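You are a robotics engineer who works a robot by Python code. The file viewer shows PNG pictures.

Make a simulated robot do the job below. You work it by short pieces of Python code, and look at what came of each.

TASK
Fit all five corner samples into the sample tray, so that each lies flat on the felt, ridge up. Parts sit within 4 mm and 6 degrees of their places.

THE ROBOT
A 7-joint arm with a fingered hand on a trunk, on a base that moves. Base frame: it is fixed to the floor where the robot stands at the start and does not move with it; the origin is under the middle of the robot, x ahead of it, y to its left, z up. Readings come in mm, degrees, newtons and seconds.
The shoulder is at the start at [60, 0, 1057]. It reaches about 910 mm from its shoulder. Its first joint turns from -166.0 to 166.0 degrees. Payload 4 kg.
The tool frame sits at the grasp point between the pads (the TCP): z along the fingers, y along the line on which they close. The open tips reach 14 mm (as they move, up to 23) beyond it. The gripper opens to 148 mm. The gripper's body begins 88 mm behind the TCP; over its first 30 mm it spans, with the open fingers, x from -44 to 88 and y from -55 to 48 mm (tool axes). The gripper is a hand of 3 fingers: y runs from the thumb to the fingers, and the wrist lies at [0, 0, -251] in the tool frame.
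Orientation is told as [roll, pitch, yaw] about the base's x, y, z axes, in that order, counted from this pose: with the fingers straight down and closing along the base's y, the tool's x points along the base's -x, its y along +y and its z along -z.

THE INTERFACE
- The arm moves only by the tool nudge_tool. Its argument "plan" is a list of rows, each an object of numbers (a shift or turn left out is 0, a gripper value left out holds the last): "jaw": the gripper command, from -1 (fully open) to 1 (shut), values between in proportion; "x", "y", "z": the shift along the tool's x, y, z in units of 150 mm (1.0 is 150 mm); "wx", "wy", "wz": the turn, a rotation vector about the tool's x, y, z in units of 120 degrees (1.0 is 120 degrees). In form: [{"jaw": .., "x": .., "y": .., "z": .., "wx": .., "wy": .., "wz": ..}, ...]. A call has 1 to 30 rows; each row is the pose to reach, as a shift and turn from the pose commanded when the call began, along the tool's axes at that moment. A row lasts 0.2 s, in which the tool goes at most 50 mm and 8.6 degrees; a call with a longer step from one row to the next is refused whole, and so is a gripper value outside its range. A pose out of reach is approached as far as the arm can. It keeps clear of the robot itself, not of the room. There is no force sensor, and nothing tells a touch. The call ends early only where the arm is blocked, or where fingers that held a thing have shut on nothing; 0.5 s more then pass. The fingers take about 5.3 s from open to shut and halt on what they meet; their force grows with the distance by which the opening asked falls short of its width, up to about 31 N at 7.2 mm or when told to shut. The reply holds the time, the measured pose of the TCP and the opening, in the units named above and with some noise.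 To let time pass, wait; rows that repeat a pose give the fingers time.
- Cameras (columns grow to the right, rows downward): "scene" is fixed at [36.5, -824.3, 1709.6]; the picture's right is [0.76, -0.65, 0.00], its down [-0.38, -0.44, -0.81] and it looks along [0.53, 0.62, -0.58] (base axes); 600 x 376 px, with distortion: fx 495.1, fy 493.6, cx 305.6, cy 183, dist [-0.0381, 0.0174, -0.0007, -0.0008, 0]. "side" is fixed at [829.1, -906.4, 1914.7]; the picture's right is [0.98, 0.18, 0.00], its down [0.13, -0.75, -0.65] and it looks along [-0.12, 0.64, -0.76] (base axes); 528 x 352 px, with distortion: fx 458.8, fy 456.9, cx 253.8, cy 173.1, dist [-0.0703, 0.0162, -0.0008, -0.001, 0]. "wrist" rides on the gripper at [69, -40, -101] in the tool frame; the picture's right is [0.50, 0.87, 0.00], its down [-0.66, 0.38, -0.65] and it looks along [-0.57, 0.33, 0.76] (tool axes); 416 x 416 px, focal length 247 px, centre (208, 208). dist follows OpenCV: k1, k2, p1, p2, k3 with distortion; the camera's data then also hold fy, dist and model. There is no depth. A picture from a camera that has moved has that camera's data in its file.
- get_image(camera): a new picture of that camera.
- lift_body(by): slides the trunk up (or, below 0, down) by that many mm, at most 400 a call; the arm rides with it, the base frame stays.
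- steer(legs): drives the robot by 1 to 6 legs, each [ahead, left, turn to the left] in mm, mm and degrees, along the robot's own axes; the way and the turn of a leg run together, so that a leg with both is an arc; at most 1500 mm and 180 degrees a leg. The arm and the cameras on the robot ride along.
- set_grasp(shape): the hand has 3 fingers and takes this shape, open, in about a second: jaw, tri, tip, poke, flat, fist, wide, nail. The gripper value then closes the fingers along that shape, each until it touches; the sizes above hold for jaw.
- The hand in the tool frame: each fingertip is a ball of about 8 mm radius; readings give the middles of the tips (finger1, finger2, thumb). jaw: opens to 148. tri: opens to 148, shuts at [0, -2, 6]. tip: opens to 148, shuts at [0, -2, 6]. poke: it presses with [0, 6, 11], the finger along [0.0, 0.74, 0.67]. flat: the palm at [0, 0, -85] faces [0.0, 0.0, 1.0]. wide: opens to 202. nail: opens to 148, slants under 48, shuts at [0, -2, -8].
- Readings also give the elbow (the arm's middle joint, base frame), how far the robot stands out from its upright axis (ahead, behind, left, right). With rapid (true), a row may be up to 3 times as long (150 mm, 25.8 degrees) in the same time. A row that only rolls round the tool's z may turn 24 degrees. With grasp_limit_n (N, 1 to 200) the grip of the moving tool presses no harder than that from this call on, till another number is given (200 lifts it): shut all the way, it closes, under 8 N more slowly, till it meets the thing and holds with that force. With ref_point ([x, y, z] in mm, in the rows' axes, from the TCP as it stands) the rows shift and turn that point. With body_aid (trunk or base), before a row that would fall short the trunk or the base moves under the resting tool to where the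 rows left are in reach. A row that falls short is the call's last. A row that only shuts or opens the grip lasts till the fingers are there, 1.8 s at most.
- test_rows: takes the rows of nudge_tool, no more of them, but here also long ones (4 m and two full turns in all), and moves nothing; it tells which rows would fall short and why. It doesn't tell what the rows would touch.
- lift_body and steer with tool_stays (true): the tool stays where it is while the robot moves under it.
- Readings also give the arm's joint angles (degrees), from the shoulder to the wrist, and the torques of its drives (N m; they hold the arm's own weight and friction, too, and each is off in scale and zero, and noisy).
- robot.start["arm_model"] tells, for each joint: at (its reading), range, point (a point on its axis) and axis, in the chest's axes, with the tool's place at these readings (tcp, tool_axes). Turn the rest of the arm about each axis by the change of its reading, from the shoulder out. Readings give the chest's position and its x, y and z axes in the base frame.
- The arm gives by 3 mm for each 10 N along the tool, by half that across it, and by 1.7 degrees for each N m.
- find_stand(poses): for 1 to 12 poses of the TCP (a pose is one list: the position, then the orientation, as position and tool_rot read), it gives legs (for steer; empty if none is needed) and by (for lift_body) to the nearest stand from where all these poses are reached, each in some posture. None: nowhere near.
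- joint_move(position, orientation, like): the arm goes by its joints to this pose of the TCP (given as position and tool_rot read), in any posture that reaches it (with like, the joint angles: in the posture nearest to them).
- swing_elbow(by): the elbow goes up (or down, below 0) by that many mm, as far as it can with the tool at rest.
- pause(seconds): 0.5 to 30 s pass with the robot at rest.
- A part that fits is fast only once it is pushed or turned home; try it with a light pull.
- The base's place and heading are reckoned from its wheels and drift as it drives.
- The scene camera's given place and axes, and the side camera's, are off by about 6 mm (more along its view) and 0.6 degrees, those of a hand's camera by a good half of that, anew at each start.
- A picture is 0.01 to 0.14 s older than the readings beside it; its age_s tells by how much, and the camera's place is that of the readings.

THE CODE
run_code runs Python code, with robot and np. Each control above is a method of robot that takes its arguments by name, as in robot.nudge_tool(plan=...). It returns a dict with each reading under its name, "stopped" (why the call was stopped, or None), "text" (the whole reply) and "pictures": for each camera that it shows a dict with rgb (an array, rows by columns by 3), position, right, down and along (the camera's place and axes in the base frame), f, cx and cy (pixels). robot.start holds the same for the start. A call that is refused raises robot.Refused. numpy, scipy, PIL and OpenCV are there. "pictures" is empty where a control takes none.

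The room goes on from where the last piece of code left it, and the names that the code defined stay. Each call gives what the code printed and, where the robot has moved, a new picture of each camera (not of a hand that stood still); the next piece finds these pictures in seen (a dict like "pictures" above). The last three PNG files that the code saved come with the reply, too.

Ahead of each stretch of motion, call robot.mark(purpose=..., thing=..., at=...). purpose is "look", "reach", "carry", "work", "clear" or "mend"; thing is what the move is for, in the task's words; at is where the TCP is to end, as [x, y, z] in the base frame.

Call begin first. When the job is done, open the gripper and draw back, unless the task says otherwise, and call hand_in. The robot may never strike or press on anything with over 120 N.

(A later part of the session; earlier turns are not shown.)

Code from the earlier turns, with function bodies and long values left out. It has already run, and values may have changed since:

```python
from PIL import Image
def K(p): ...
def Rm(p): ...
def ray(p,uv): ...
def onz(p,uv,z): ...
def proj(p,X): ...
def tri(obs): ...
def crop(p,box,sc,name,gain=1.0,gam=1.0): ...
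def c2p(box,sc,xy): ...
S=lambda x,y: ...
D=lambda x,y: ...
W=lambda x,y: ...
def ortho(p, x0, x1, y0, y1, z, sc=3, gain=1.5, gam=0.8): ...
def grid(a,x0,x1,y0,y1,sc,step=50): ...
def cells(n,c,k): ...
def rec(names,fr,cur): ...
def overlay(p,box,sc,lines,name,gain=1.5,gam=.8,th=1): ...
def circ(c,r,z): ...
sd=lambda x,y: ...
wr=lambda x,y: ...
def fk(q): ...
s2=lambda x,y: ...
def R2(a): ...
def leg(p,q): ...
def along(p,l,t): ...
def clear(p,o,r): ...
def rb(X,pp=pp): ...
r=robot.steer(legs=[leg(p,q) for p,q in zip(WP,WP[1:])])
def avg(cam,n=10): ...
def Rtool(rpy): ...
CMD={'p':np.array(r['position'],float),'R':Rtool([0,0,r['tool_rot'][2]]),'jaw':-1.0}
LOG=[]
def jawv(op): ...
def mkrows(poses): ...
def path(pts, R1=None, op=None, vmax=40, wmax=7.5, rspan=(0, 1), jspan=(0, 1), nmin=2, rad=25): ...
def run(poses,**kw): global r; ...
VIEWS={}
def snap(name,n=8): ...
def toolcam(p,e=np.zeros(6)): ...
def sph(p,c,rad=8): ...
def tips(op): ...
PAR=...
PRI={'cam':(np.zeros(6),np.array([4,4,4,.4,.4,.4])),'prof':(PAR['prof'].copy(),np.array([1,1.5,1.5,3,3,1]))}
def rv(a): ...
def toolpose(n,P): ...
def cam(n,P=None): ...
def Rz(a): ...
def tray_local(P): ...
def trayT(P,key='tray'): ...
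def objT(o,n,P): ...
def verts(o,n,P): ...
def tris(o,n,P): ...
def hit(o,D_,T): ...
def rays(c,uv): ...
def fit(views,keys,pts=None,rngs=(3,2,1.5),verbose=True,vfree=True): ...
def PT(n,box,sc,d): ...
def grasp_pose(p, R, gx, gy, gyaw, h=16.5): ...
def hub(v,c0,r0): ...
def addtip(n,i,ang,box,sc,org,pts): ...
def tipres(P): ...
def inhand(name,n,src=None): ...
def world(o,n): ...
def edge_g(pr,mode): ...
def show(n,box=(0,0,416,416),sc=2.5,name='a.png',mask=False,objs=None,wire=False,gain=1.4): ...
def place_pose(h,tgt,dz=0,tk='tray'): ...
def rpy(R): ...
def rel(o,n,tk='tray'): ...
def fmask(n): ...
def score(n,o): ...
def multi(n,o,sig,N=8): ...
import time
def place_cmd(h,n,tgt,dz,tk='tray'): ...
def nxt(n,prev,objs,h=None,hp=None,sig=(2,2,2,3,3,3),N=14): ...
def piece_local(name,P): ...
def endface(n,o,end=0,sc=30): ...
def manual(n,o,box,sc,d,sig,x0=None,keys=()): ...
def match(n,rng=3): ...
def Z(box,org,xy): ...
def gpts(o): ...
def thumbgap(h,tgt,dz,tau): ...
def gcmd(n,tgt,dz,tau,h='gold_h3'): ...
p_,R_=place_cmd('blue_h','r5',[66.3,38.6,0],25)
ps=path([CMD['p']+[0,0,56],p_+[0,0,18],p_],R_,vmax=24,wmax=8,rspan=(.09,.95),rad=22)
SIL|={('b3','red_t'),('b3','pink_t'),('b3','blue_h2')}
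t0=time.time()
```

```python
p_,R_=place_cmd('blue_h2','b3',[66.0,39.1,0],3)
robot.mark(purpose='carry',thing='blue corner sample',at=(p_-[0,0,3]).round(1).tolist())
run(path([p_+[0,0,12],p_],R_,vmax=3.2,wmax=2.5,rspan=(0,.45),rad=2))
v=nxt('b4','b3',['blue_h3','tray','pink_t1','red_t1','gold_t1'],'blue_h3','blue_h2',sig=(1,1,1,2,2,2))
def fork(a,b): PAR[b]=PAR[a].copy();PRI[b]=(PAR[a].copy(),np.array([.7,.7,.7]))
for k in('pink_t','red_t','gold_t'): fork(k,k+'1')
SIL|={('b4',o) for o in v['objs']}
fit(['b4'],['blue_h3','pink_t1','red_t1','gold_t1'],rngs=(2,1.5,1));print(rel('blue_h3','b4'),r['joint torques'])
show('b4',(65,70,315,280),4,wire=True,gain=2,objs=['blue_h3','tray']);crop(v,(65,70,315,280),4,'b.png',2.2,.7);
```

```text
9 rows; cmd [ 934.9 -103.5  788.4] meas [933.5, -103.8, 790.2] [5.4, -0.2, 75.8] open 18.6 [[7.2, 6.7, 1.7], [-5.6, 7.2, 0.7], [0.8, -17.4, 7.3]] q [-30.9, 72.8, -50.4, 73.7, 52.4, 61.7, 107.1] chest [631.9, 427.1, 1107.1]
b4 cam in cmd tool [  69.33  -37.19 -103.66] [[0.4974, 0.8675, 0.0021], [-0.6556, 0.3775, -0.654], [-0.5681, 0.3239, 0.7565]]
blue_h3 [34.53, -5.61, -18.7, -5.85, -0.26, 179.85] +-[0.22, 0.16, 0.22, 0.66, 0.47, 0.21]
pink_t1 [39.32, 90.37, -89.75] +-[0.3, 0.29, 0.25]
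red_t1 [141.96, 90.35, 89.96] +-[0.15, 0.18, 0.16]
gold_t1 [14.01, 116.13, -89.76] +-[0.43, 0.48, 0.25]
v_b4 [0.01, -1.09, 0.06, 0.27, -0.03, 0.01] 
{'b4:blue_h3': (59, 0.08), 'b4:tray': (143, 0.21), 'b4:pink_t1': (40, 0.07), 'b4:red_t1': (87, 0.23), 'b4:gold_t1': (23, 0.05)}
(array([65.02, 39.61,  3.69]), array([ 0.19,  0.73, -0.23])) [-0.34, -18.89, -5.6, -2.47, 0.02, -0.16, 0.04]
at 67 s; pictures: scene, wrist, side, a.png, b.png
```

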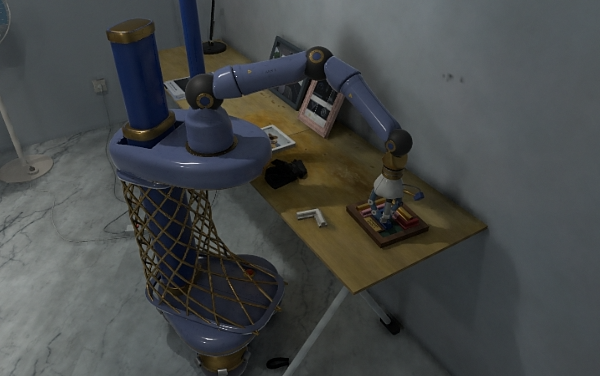

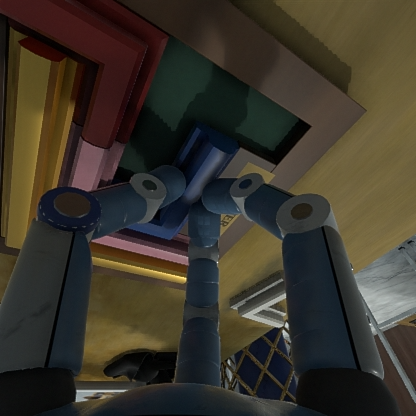

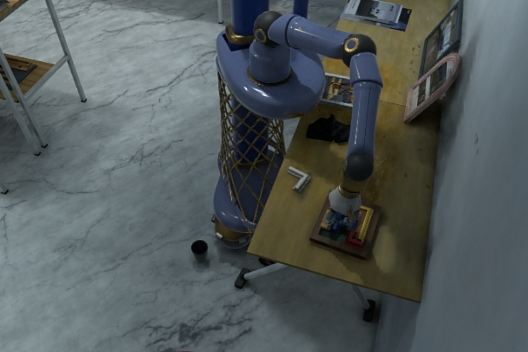

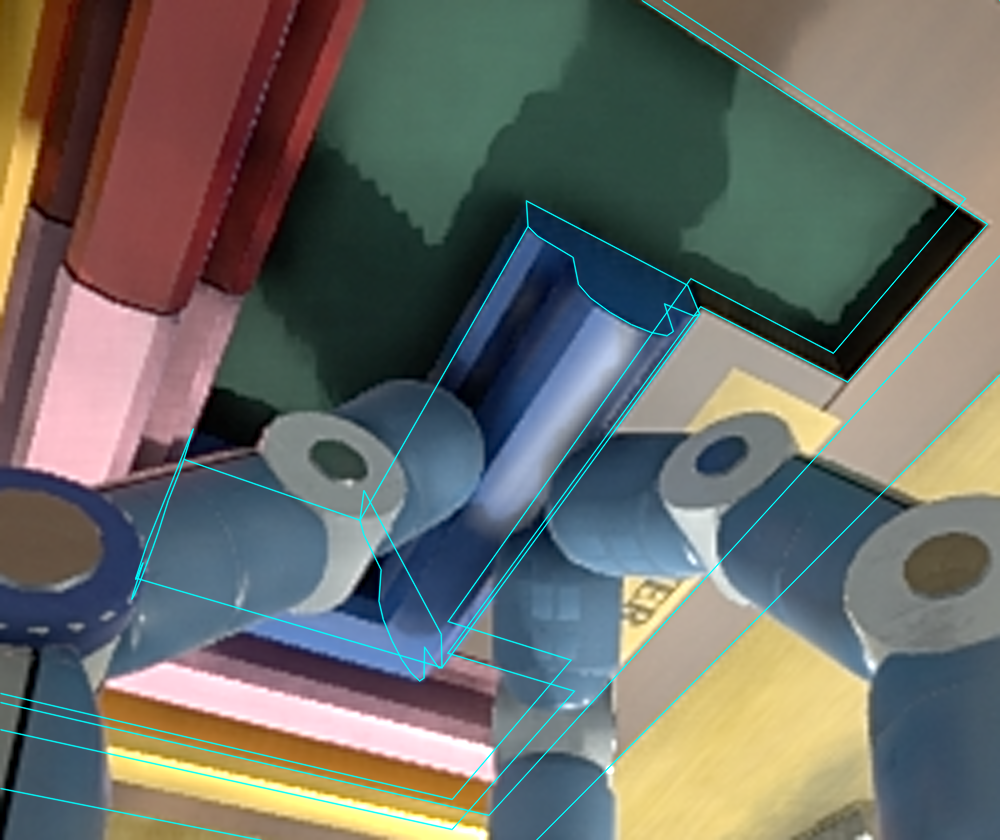

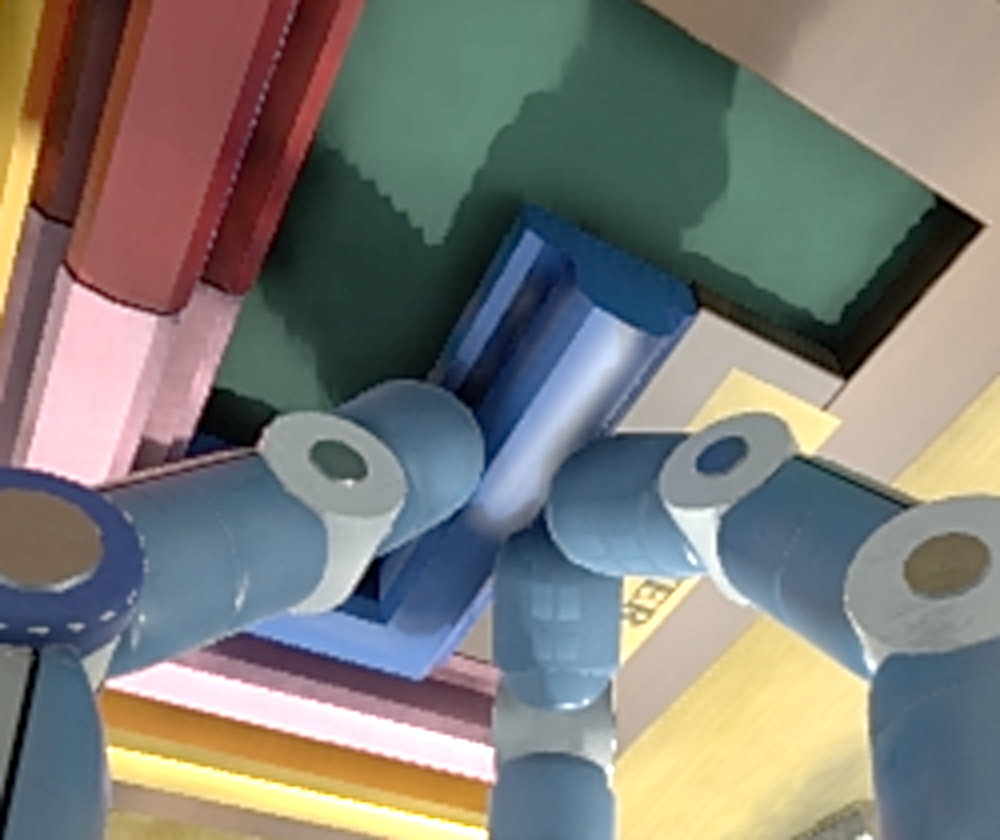

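```python
pa,Ra=place_cmd('blue_h3','b4',[64.4,40.6,0],2)
p_,R_=place_cmd('blue_h3','b4',[64.5,38.8,0],-0.1)
robot.mark(purpose='carry',thing='blue corner sample',at=p_.round(1).tolist())
j=CMD['jaw'];run([(pa+[0,0,.6],Ra,j),(pa,Ra,j),(p_+[0,0,1],R_,j),(p_,R_,j),(p_,R_,j),(p_,R_,jawv(32))])
v=nxt('b5','b4',['blue_t2','tray','pink_t2','red_t2','gold_t2'])
for k in('pink_t','red_t','gold_t'): fork(k+'1',k+'2')
PAR['blue_t2']=np.array([64.5,38.8,0]);PRI['blue_t2']=(PAR['blue_t2'].copy(),np.ones(3)*1.5)
SIL|={('b5',o) for o in v['objs']}
fit(['b5'],['blue_t2','pink_t2','red_t2','gold_t2'],rngs=(2,1.5,1))
show('b5',(65,30,325,280),4,wire=True,gain=2,objs=['blue_t2','tray','red_t2']);crop(v,(65,30,325,280),4,'b.png',2.2,.7);
```

```text
6 rows; cmd [ 934.5 -102.7  785.1] meas [933.7, -103.4, 787.2] [5.8, 0.4, 76.2] open 31.4 [[19.8, 11.6, 6.3], [-20.3, 11.4, 5.9], [-0.3, -24.1, 5.9]] q [-31.4, 73.0, -50.4, 74.3, 52.3, 60.6, 106.8] chest [631.9, 427.1, 1107.1]
b5 cam in cmd tool [  67.75  -38.35 -102.3 ] [[0.5017, 0.865, 0.0018], [-0.6532, 0.3802, -0.6548], [-0.5671, 0.3274, 0.7558]]
blue_t2 [64.9, 38.87, 0.05] +-[0.11, 0.18, 0.17]
pink_t2 [39.05, 90.83, -89.94] +-[0.27, 0.29, 0.25]
red_t2 [141.8, 90.57, 89.58] +-[0.14, 0.18, 0.17]
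gold_t2 [13.87, 116.13, -89.89] +-[0.48, 0.7, 0.34]
v_b5 [-0.32, -1.42, 0.15, 0.28, -0.03, 0.23] 
{'b5:blue_t2': (72, 0.12), 'b5:tray': (137, 0.2), 'b5:pink_t2': (40, 0.07), 'b5:red_t2': (85, 0.37), 'b5:gold_t2': (18, 0.1)}
at 69 s; pictures: scene, wrist, side, a.png, b.png
```

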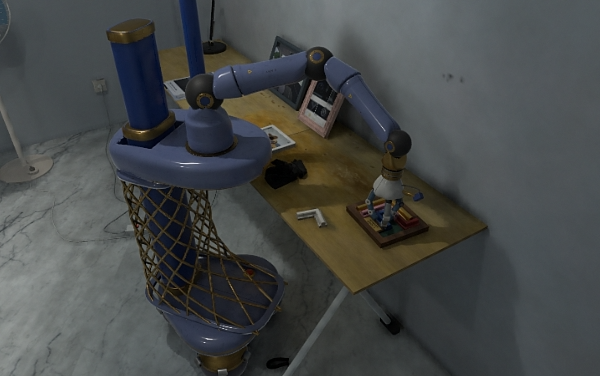

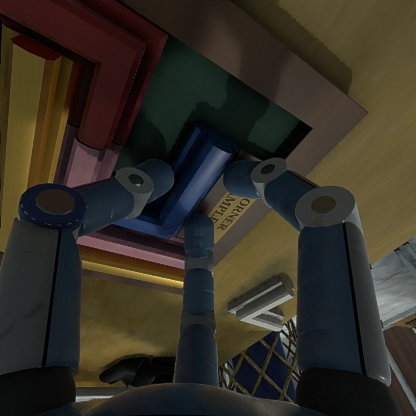

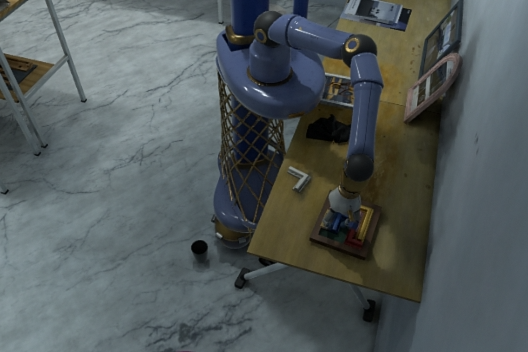

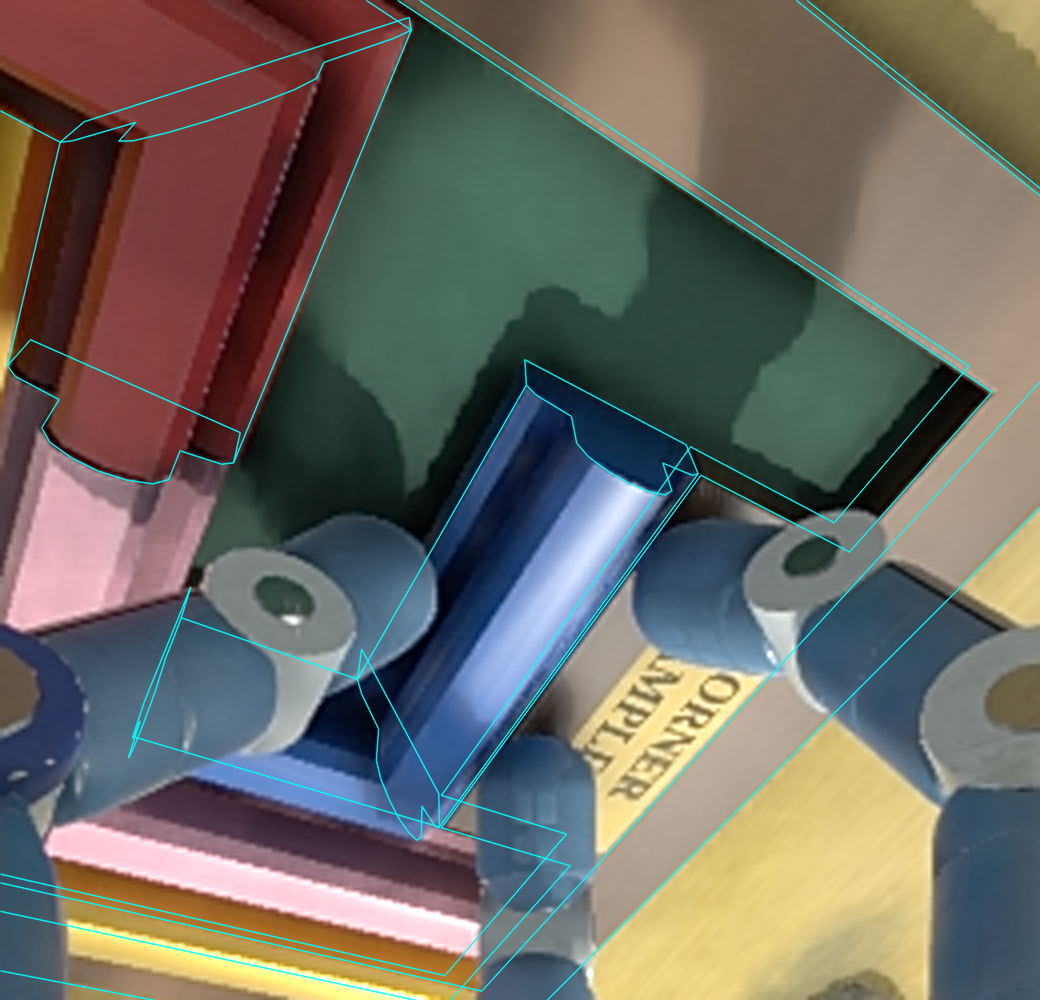

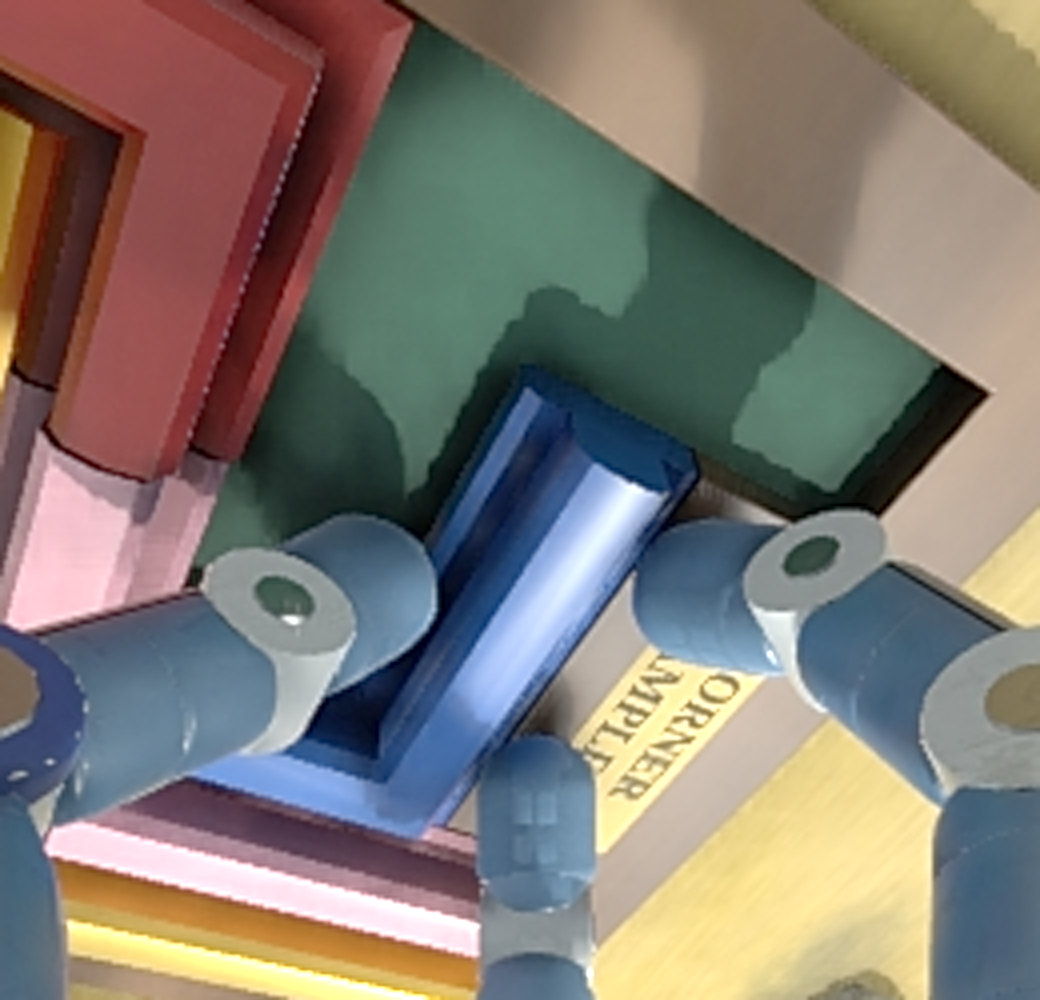

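```python
gp,gR=grasp_pose(*objT('white',None,PAR),-5.2,44.5,90,h=11)
PAR['v_x']=np.array([-.3,0,.5,0,0,0]);gp=gp-PAR['v_x'][:3]
ps=path([CMD['p']+[0,0,42],gp+[0,0,54],gp+[0,0,20]],gR,op=36,vmax=32,wmax=8,rspan=(.1,.95),rad=22)
print(len(ps),robot.test_rows(plan=mkrows(ps))['text'])
robot.mark(purpose='reach',thing='white corner sample',at=gp.round(1).tolist())
run(ps);nxt('w1','b5',['white','tray']);PAR['v_w1']=PAR['v_x'].copy();VIEWS['w1']['occ']=['blue_t2','pink_t2','red_t2','gold_t2']
fit(['w1'],[],rngs=(3,2,1.5,1))
show('w1',wire=True,gain=1.6);
```

```text
25 every row is in reach
fingertips at the last pose, as now bent (base frame): [[835.0, 42.0, 786.0], [818.0, 5.0, 786.0], [794.0, 39.0, 787.0]]
25 rows; cmd [816.9  28.6 791.1] meas [815.7, 27.2, 792.3] [-0.1, -0.1, -114.6] open 34.3 [[22.2, 12.4, 5.9], [-21.9, 13.4, 5.0], [0.0, -24.8, 6.3]] q [-4.1, 40.7, -8.5, 121.9, 17.3, 18.5, -56.5] chest [631.9, 427.1, 1106.8]
w1 cam in cmd tool [  68.04  -42.85 -102.69] [[0.4999, 0.8661, 0.0034], [-0.6544, 0.3803, -0.6536], [-0.5673, 0.3245, 0.7569]]
v_w1 [0.0, -0.36, 0.92, -0.06, 0.12, 0.17] 
{'w1:white': (180, 0.09), 'w1:tray': (163, 0.17)}
at 75 s; pictures: scene, wrist, side, a.png
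```

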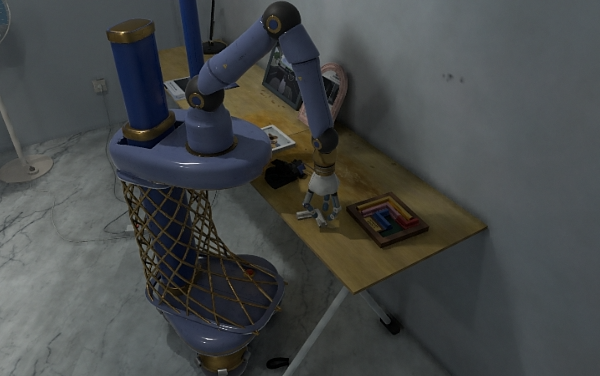

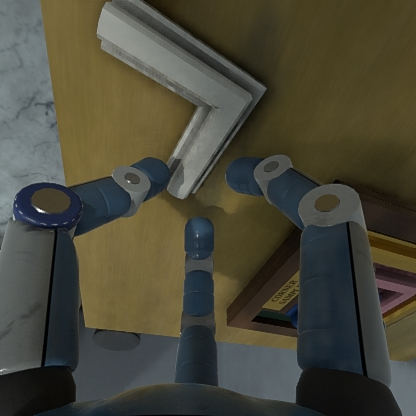

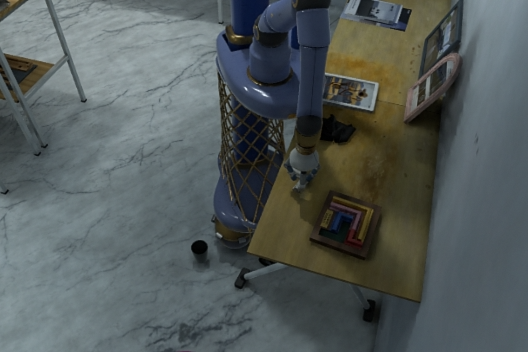

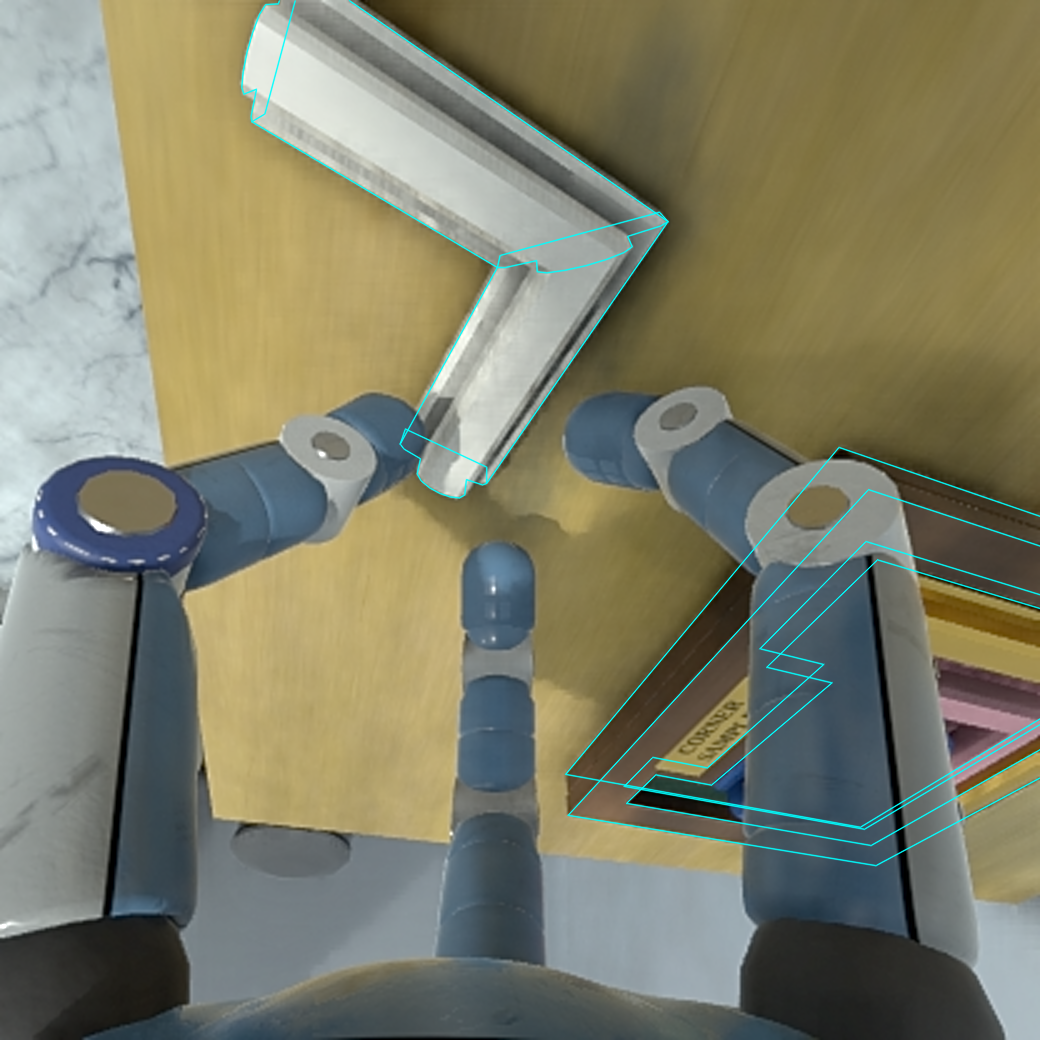

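```python
gp,gR=grasp_pose(*objT('white',None,PAR),-5.0,44.3,90,h=11.1);gp=gp-PAR['v_w1'][:3]
robot.mark(purpose='reach',thing='white corner sample',at=gp.round(1).tolist())
ps=path([gp],gR,op=36,vmax=10);ps+=[(gp,gR,jawv(8))]
run(ps,grasp_limit_n=13);print(r['joint torques'])
v=nxt('w2','w1',['white_h','tray']);v['occ']=VIEWS['w1']['occ'];inhand('white_h','w2');PRI['white_h']=(PAR['white_h'].copy(),np.array([3,3,.5,1,1,3]))
fit(['w2'],['white_h'],rngs=(4,3,2,1.5,1));print(world('white_h','w2'))
show('w2',(60,0,320,260),4,wire=True,gain=1.6);
```

```text
6 rows; cmd [816.5  29.2 770.8] meas [815.4, 28.7, 772.0] [0.1, -0.1, -114.7] open 22.3 [[6.3, 6.8, 1.6], [-7.2, 7.5, 0.2], [-0.7, -16.8, 5.0]] q [-2.8, 43.9, -7.0, 121.3, 17.7, 15.7, -57.0] chest [631.9, 427.1, 1106.8]
[-0.42, -14.06, -0.72, -1.21, -0.01, 0.04, 0.05]
w2 cam in cmd tool [  69.15  -42.04 -103.01] [[0.4979, 0.8672, 0.0003], [-0.655, 0.3764, -0.6552], [-0.5683, 0.326, 0.7554]]
white_h [-46.55, -6.03, -16.84, -0.5, -0.01, -88.08] +-[0.13, 0.06, 0.18, 0.4, 0.61, 0.13]
v_w2 [0.13, -0.64, 0.69, -0.1, 0.02, 0.1] 
{'w2:white_h': (79, 0.07), 'w2:tray': (144, 0.17)}
(array([830.49,  73.42, 754.55]), array([ 1.0000e-01, -4.8000e-01,  1.5742e+02]))
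at 77 s; pictures: scene, wrist, side, a.png
```

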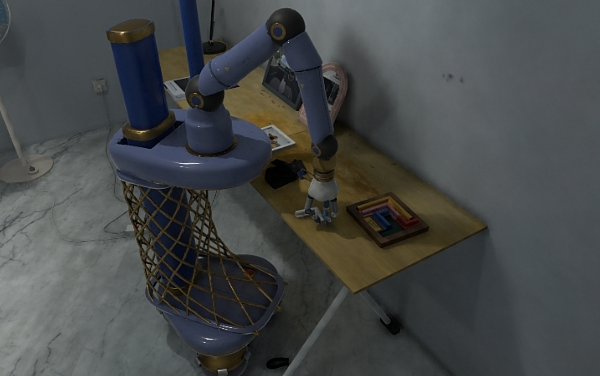

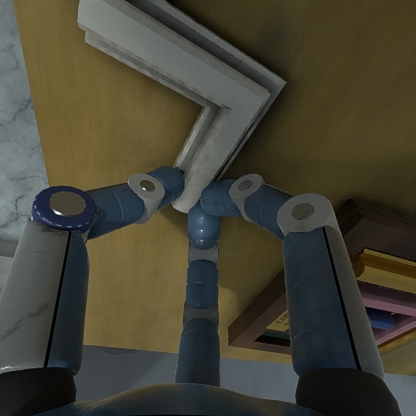

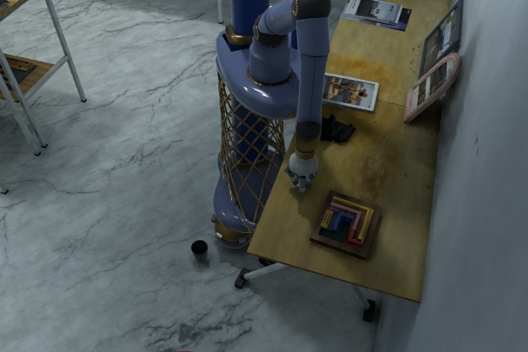

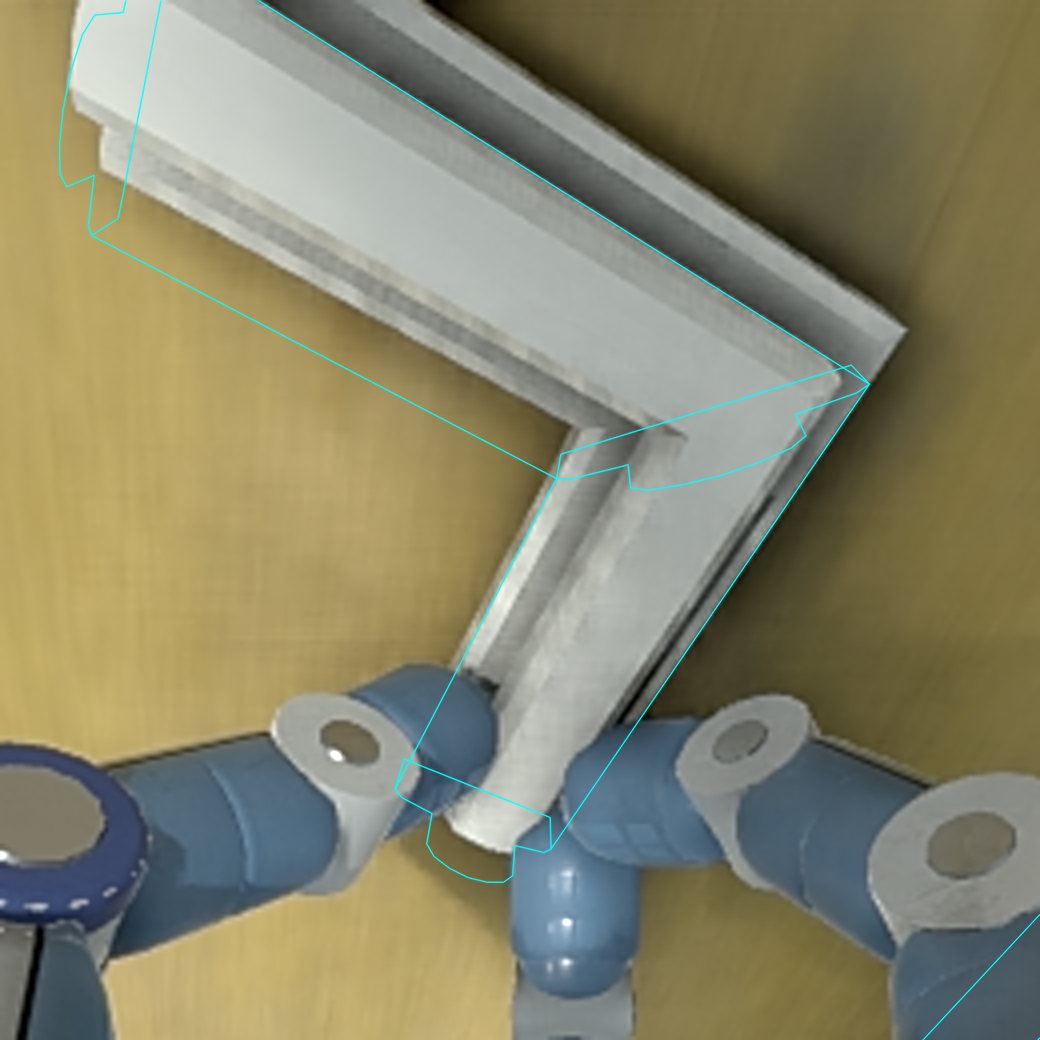

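```python
manual('w2','white_h',(60,0),4,[(28,(907,330)),(16,(584,428)),(1,(103,168)),(4,(76,106)),(37,(474,845))],[5,3,.5,.5,.5,3],[-53,-5.5,-16.9,0,0,-89])
fit(['w2'],['white_h'],rngs=(1.5,1));print(world('white_h','w2'))
x=PAR['white_h'];Rp=rv([x[3],x[4],0])@Rz(x[5])
for t in r['fingertips']: print((Rp.T@(np.array(t)*[-1,1,-1]-x[:3])).round(1))
show('w2',(140,150,260,260),8,wire=True,gain=1.8,objs=['white_h'])
sc_=avg('scene');sd_=avg('side');Image.fromarray(np.hstack([crop(sc_,(290,180,350,240),9,None,1.8,.8),crop(sd_,(272,145,332,205),9,None,1.8,.8)])).save('c.png')
```

```text
white_h [-52.64  -6.34 -16.62   0.14   0.37 -88.37] res [-1.   0.8 -2.6  0.7 -0.1 -1.8  0.6 -0.1  3.5  0.7  0.1 -0.3  0.6  0.3
  0.7  0.2]
white_h [-52.87, -6.29, -16.51, -0.32, 0.4, -87.99] +-[0.06, 0.04, 0.13, 0.25, 0.17, 0.09]
v_w2 [0.13, -0.63, 0.69, -0.1, 0.02, 0.1] 
{'w2:white_h': (162, 0.11), 'w2:tray': (144, 0.17)}
(array([832.87,  79.27, 754.87]), array([ -0.31,  -0.29, 157.5 ]))
[-11.4  46.9  15.3]
[-11.6  60.4  16.8]
[12.4 53.1 11.8]
at 77 s; pictures: a.png, c.png
```

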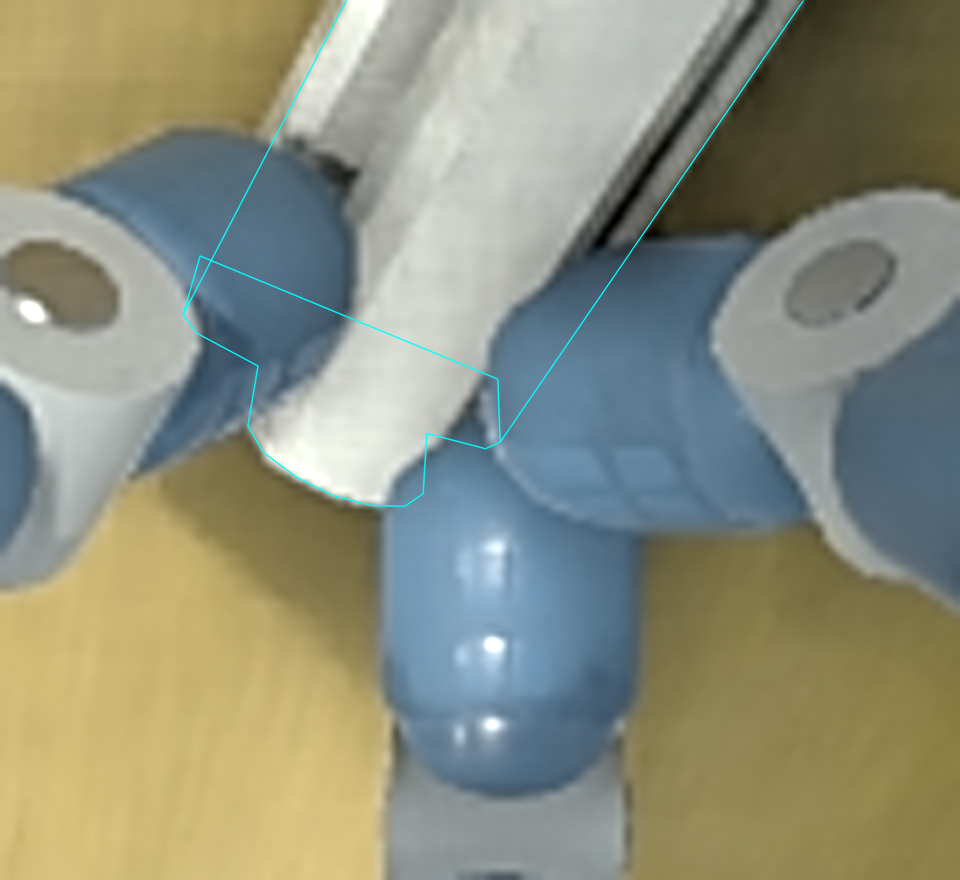

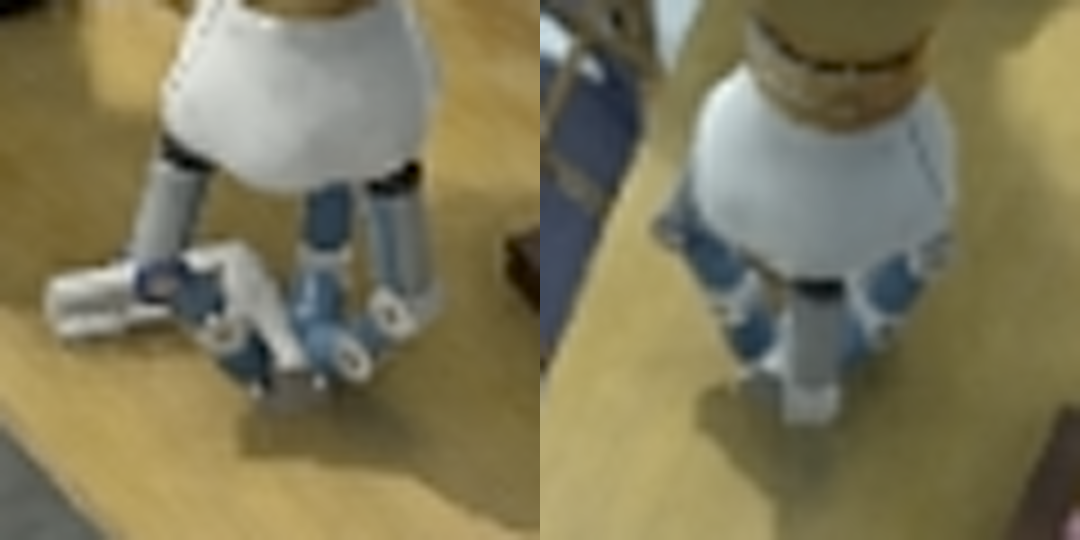

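```python
pw,_=place_cmd('white_h','p7',[142.5,64.8,180],0)
robot.mark(purpose='carry',thing='white corner sample',at=pw.round(1).tolist())
run(path([CMD['p']+[0,0,16]],vmax=7))
v=nxt('w3','w2',['white_h2','tray'],'white_h2','white_h',sig=(3,3,5,6,6,4));v['occ']=VIEWS['w1']['occ']
show('w3',(60,0,320,260),4,wire=True,gain=1.6);
```

```text
5 rows; cmd [816.5  29.2 786.8] meas [815.5, 28.8, 788.1] [0.1, -0.1, -114.7] open 18.1 [[6.9, 6.2, 2.0], [-5.7, 8.8, 2.1], [0.1, -16.0, 4.9]] q [-3.5, 41.4, -8.0, 121.9, 17.1, 17.6, -56.4] chest [631.8, 427.1, 1106.8]
w3 cam in cmd tool [  67.89  -41.91 -102.01] [[0.499, 0.8666, 0.001], [-0.6537, 0.3771, -0.6561], [-0.569, 0.3267, 0.7547]]
at 78 s; pictures: scene, wrist, side, a.png
```

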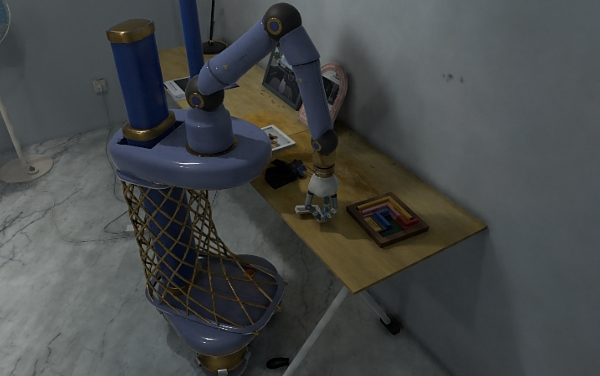

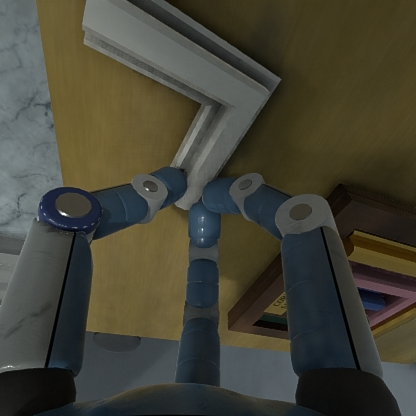

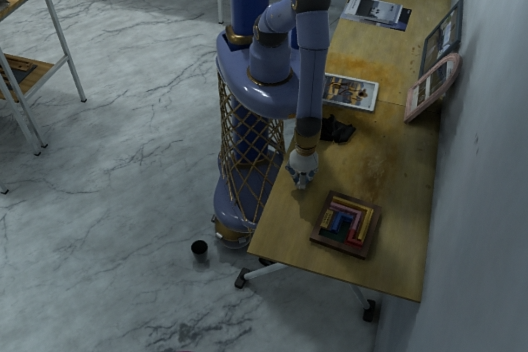

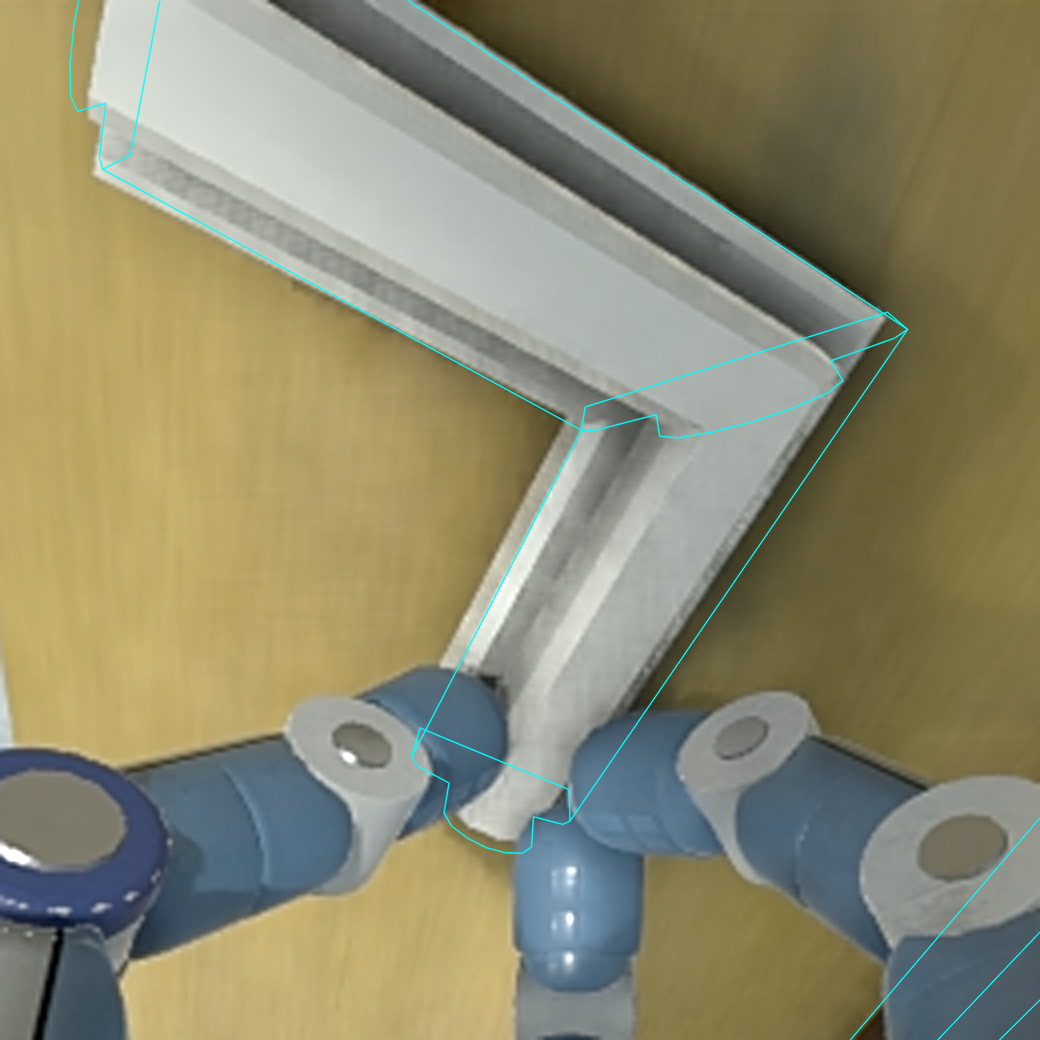

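```python
manual('w3','white_h2',(60,0),4,[(28,(886,319)),(16,(582,425)),(1,(94,174)),(4,(89,117)),(37,(487,838))],[5,3,4,10,10,3],PAR['white_h']+[0,0,-2,-10,0,0])
fit(['w3'],['white_h2'],rngs=(1.5,1));print(world('white_h2','w3'))
x=PAR['white_h2'];Rp=rv([x[3],x[4],0])@Rz(x[5])
for t in r['fingertips']: print((Rp.T@(np.array(t)*[-1,1,-1]-x[:3])).round(1))
for h,n in(('blue_h3','b4'),('pink_h3','p6')):
    x=PAR[h];Rp=rv([x[3],x[4],0])@Rz(x[5]);print(h,[(Rp.T@(np.array(t)*[-1,1,-1]-x[:3])).round(1) for t in VIEWS[n]['read']['fingertips']])
print(verts('white_h2','w3',PAR)[[0,14,29,44,30],2]-PAR['zt'])
show('w3',(60,0,320,260),4,wire=True,gain=1.6);
```

```text
white_h2 [-51.67  -7.07 -21.91  -8.38  -2.17 -89.19] res [-0.3  1.4 -1.1  0.1  0.4 -0.9 -0.8 -0.1  2.5 -0.4  0.2 -0.3 -0.9  0.2
 -0.3 -0.4]
white_h2 [-52.03, -7.2, -22.11, -9.98, -3.06, -88.93] +-[0.06, 0.04, 0.12, 0.23, 0.27, 0.09]
v_w3 [-0.25, -1.18, 0.44, -0.08, 0.06, 0.09] 
{'w3:white_h2': (151, 0.08), 'w3:tray': (160, 0.15)}
(array([831.3 ,  78.35, 765.03]), array([  3.  , -10.05, 156.29]))
[-9.1 46.4 19.7]
[-11.5  59.   19.4]
[12.4 52.5 12.6]
blue_h3 [array([ 41.7, -10.4,  18.3]), array([ 28.9, -10.8,  19.3]), array([35.2, 13. , 10.3])]
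pink_h3 [array([33.6, 11.1, 17.5]), array([45.9, 11.2, 18.3]), array([ 39.6, -12.4,  12.9])]
[22.25433774 20.98092907  7.62380813 11.56856614 15.88038289]
at 78 s; pictures: a.png
```

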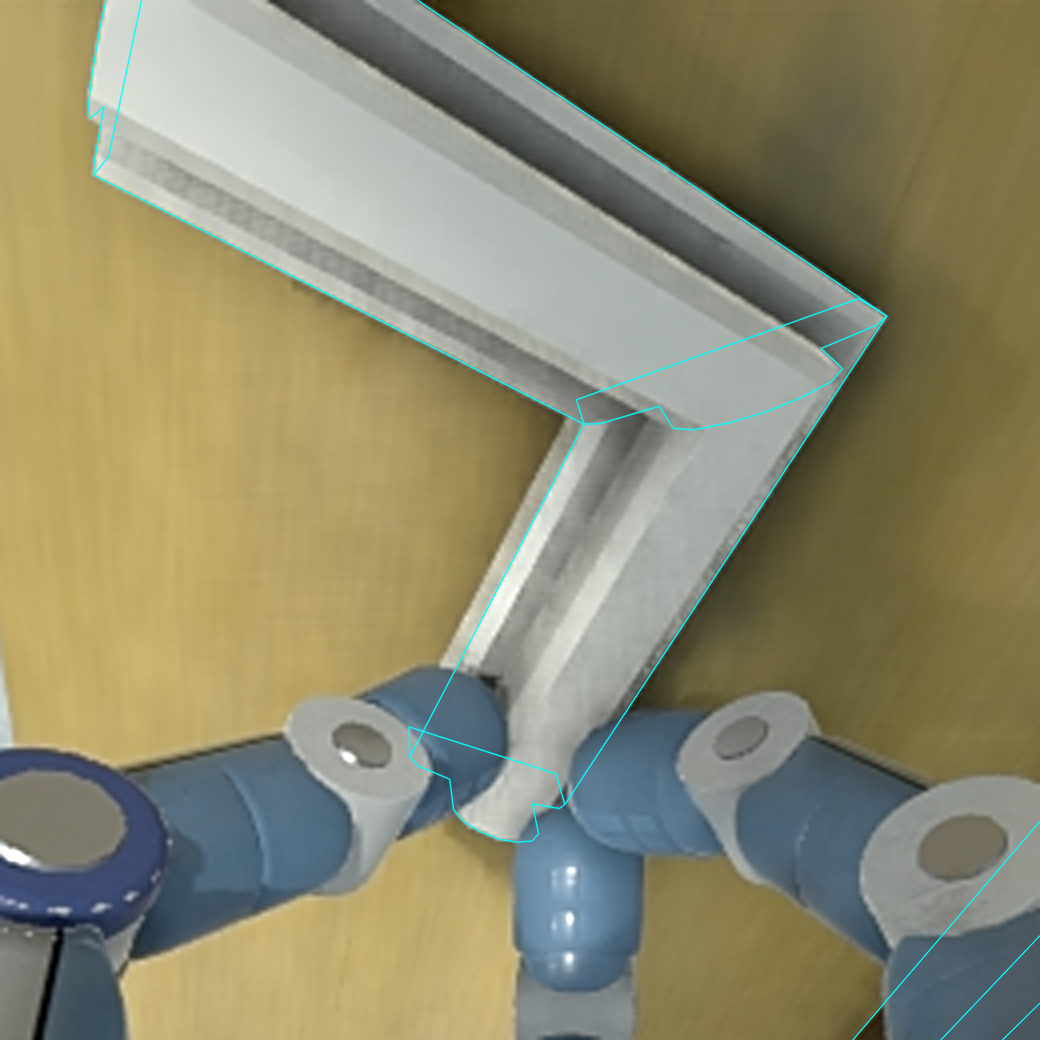

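```python
r=robot.pause(seconds=1.0);LOG.append((dict(CMD),{k:v for k,v in r.items() if k!='pictures'}));print(r['opening'],r['fingertips'])
v=nxt('w4','w3',['white_h3','tray'],'white_h3','white_h2',sig=(3,3,5,6,6,4));v['occ']=VIEWS['w1']['occ']
fit(['w4'],['white_h3'],rngs=(1.5,1))
```

```text
18.1 [[6.9, 6.2, 2.0], [-5.7, 8.8, 2.1], [0.1, -16.0, 4.9]]
w4 cam in cmd tool [  67.94  -41.82 -102.01] [[0.4991, 0.8665, 0.0011], [-0.6537, 0.3774, -0.6559], [-0.5688, 0.3267, 0.7548]]
white_h3 [-52.13, -6.92, -22.01, -9.11, -2.8, -88.88] +-[0.06, 0.04, 0.12, 0.24, 0.26, 0.1]
v_w4 [-0.38, -0.98, 0.61, -0.06, 0.04, 0.15] 
{'w4:white_h3': (144, 0.08), 'w4:tray': (163, 0.14)}
at 79 s; pictures: scene, wrist, side
```

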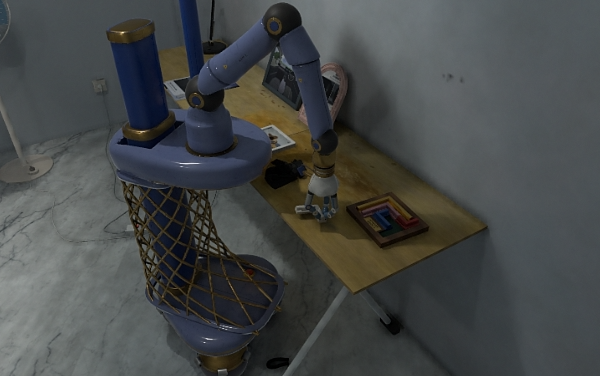

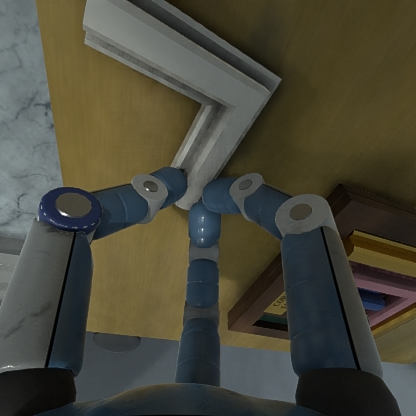

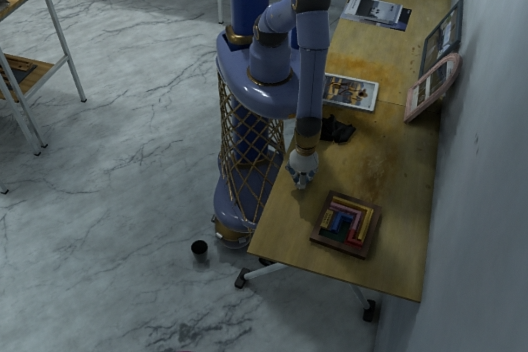

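```python
PAR['v_x']=np.array([-.3,-.8,0,0,0,0])
p_,R_=place_cmd('white_h3','x',[142.4,64.8,180],24);print(p_,rpy(R_))
ps=path([CMD['p']+[0,0,40],p_+[0,0,14],p_],R_,vmax=18,wmax=6,rspan=(.08,.93),rad=25)
x=PAR['white_h3'];Vh=piece_local('white',PAR)@(rv([x[3],x[4],0])@Rz(x[5])).T+x[:3]
print(len(ps),[int((p+(Vh*[-1,1,-1])@R.T)[:,2].min()) for p,R,_ in ps],robot.test_rows(plan=mkrows(ps))['text'])
robot.mark(purpose='carry',thing='white corner sample',at=(p_-[0,0,24]).round(1).tolist())
run(ps);v=nxt('w5','w4',['white_h4','tray','blue_t2','pink_t2','red_t2','gold_t2'],'white_h4','white_h3',sig=(3,3,5,6,6,4));PAR['v_w5']=PAR['v_x'].copy()
show('w5',(0,0,416,300),2.6,wire=True,gain=2,objs=['white_h4','tray']);crop(v,(60,0,320,260),4,'b.png',2,.8);
```

```text
[ 900.76352479 -141.79880187  810.20317753] [  9.11   2.78 165.07]
18 [768, 779, 793, 800, 801, 801, 801, 801, 801, 801, 801, 802, 802, 802, 803, 802, 795, 789] every row is in reach
fingertips at the last pose, as now bent (base frame): [[904.0, -151.0, 811.0], [891.0, -148.0, 811.0], [903.0, -128.0, 804.0]]
18 rows; cmd [ 900.8 -141.8  810.2] meas [898.9, -142.1, 811.3] [9.0, 2.7, 164.8] open 16.2 [[7.1, 7.1, 3.1], [-6.2, 7.8, 2.5], [0.0, -15.0, 4.7]] q [-20.3, 58.7, -33.0, 85.8, 39.3, 38.0, 15.9] chest [631.9, 427.1, 1107.5]
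w5 cam in cmd tool [  67.13  -38.63 -102.77] [[0.4962, 0.8682, 0.0021], [-0.6554, 0.3761, -0.655], [-0.5694, 0.3237, 0.7556]]
at 83 s; pictures: scene, wrist, side, a.png, b.png
```

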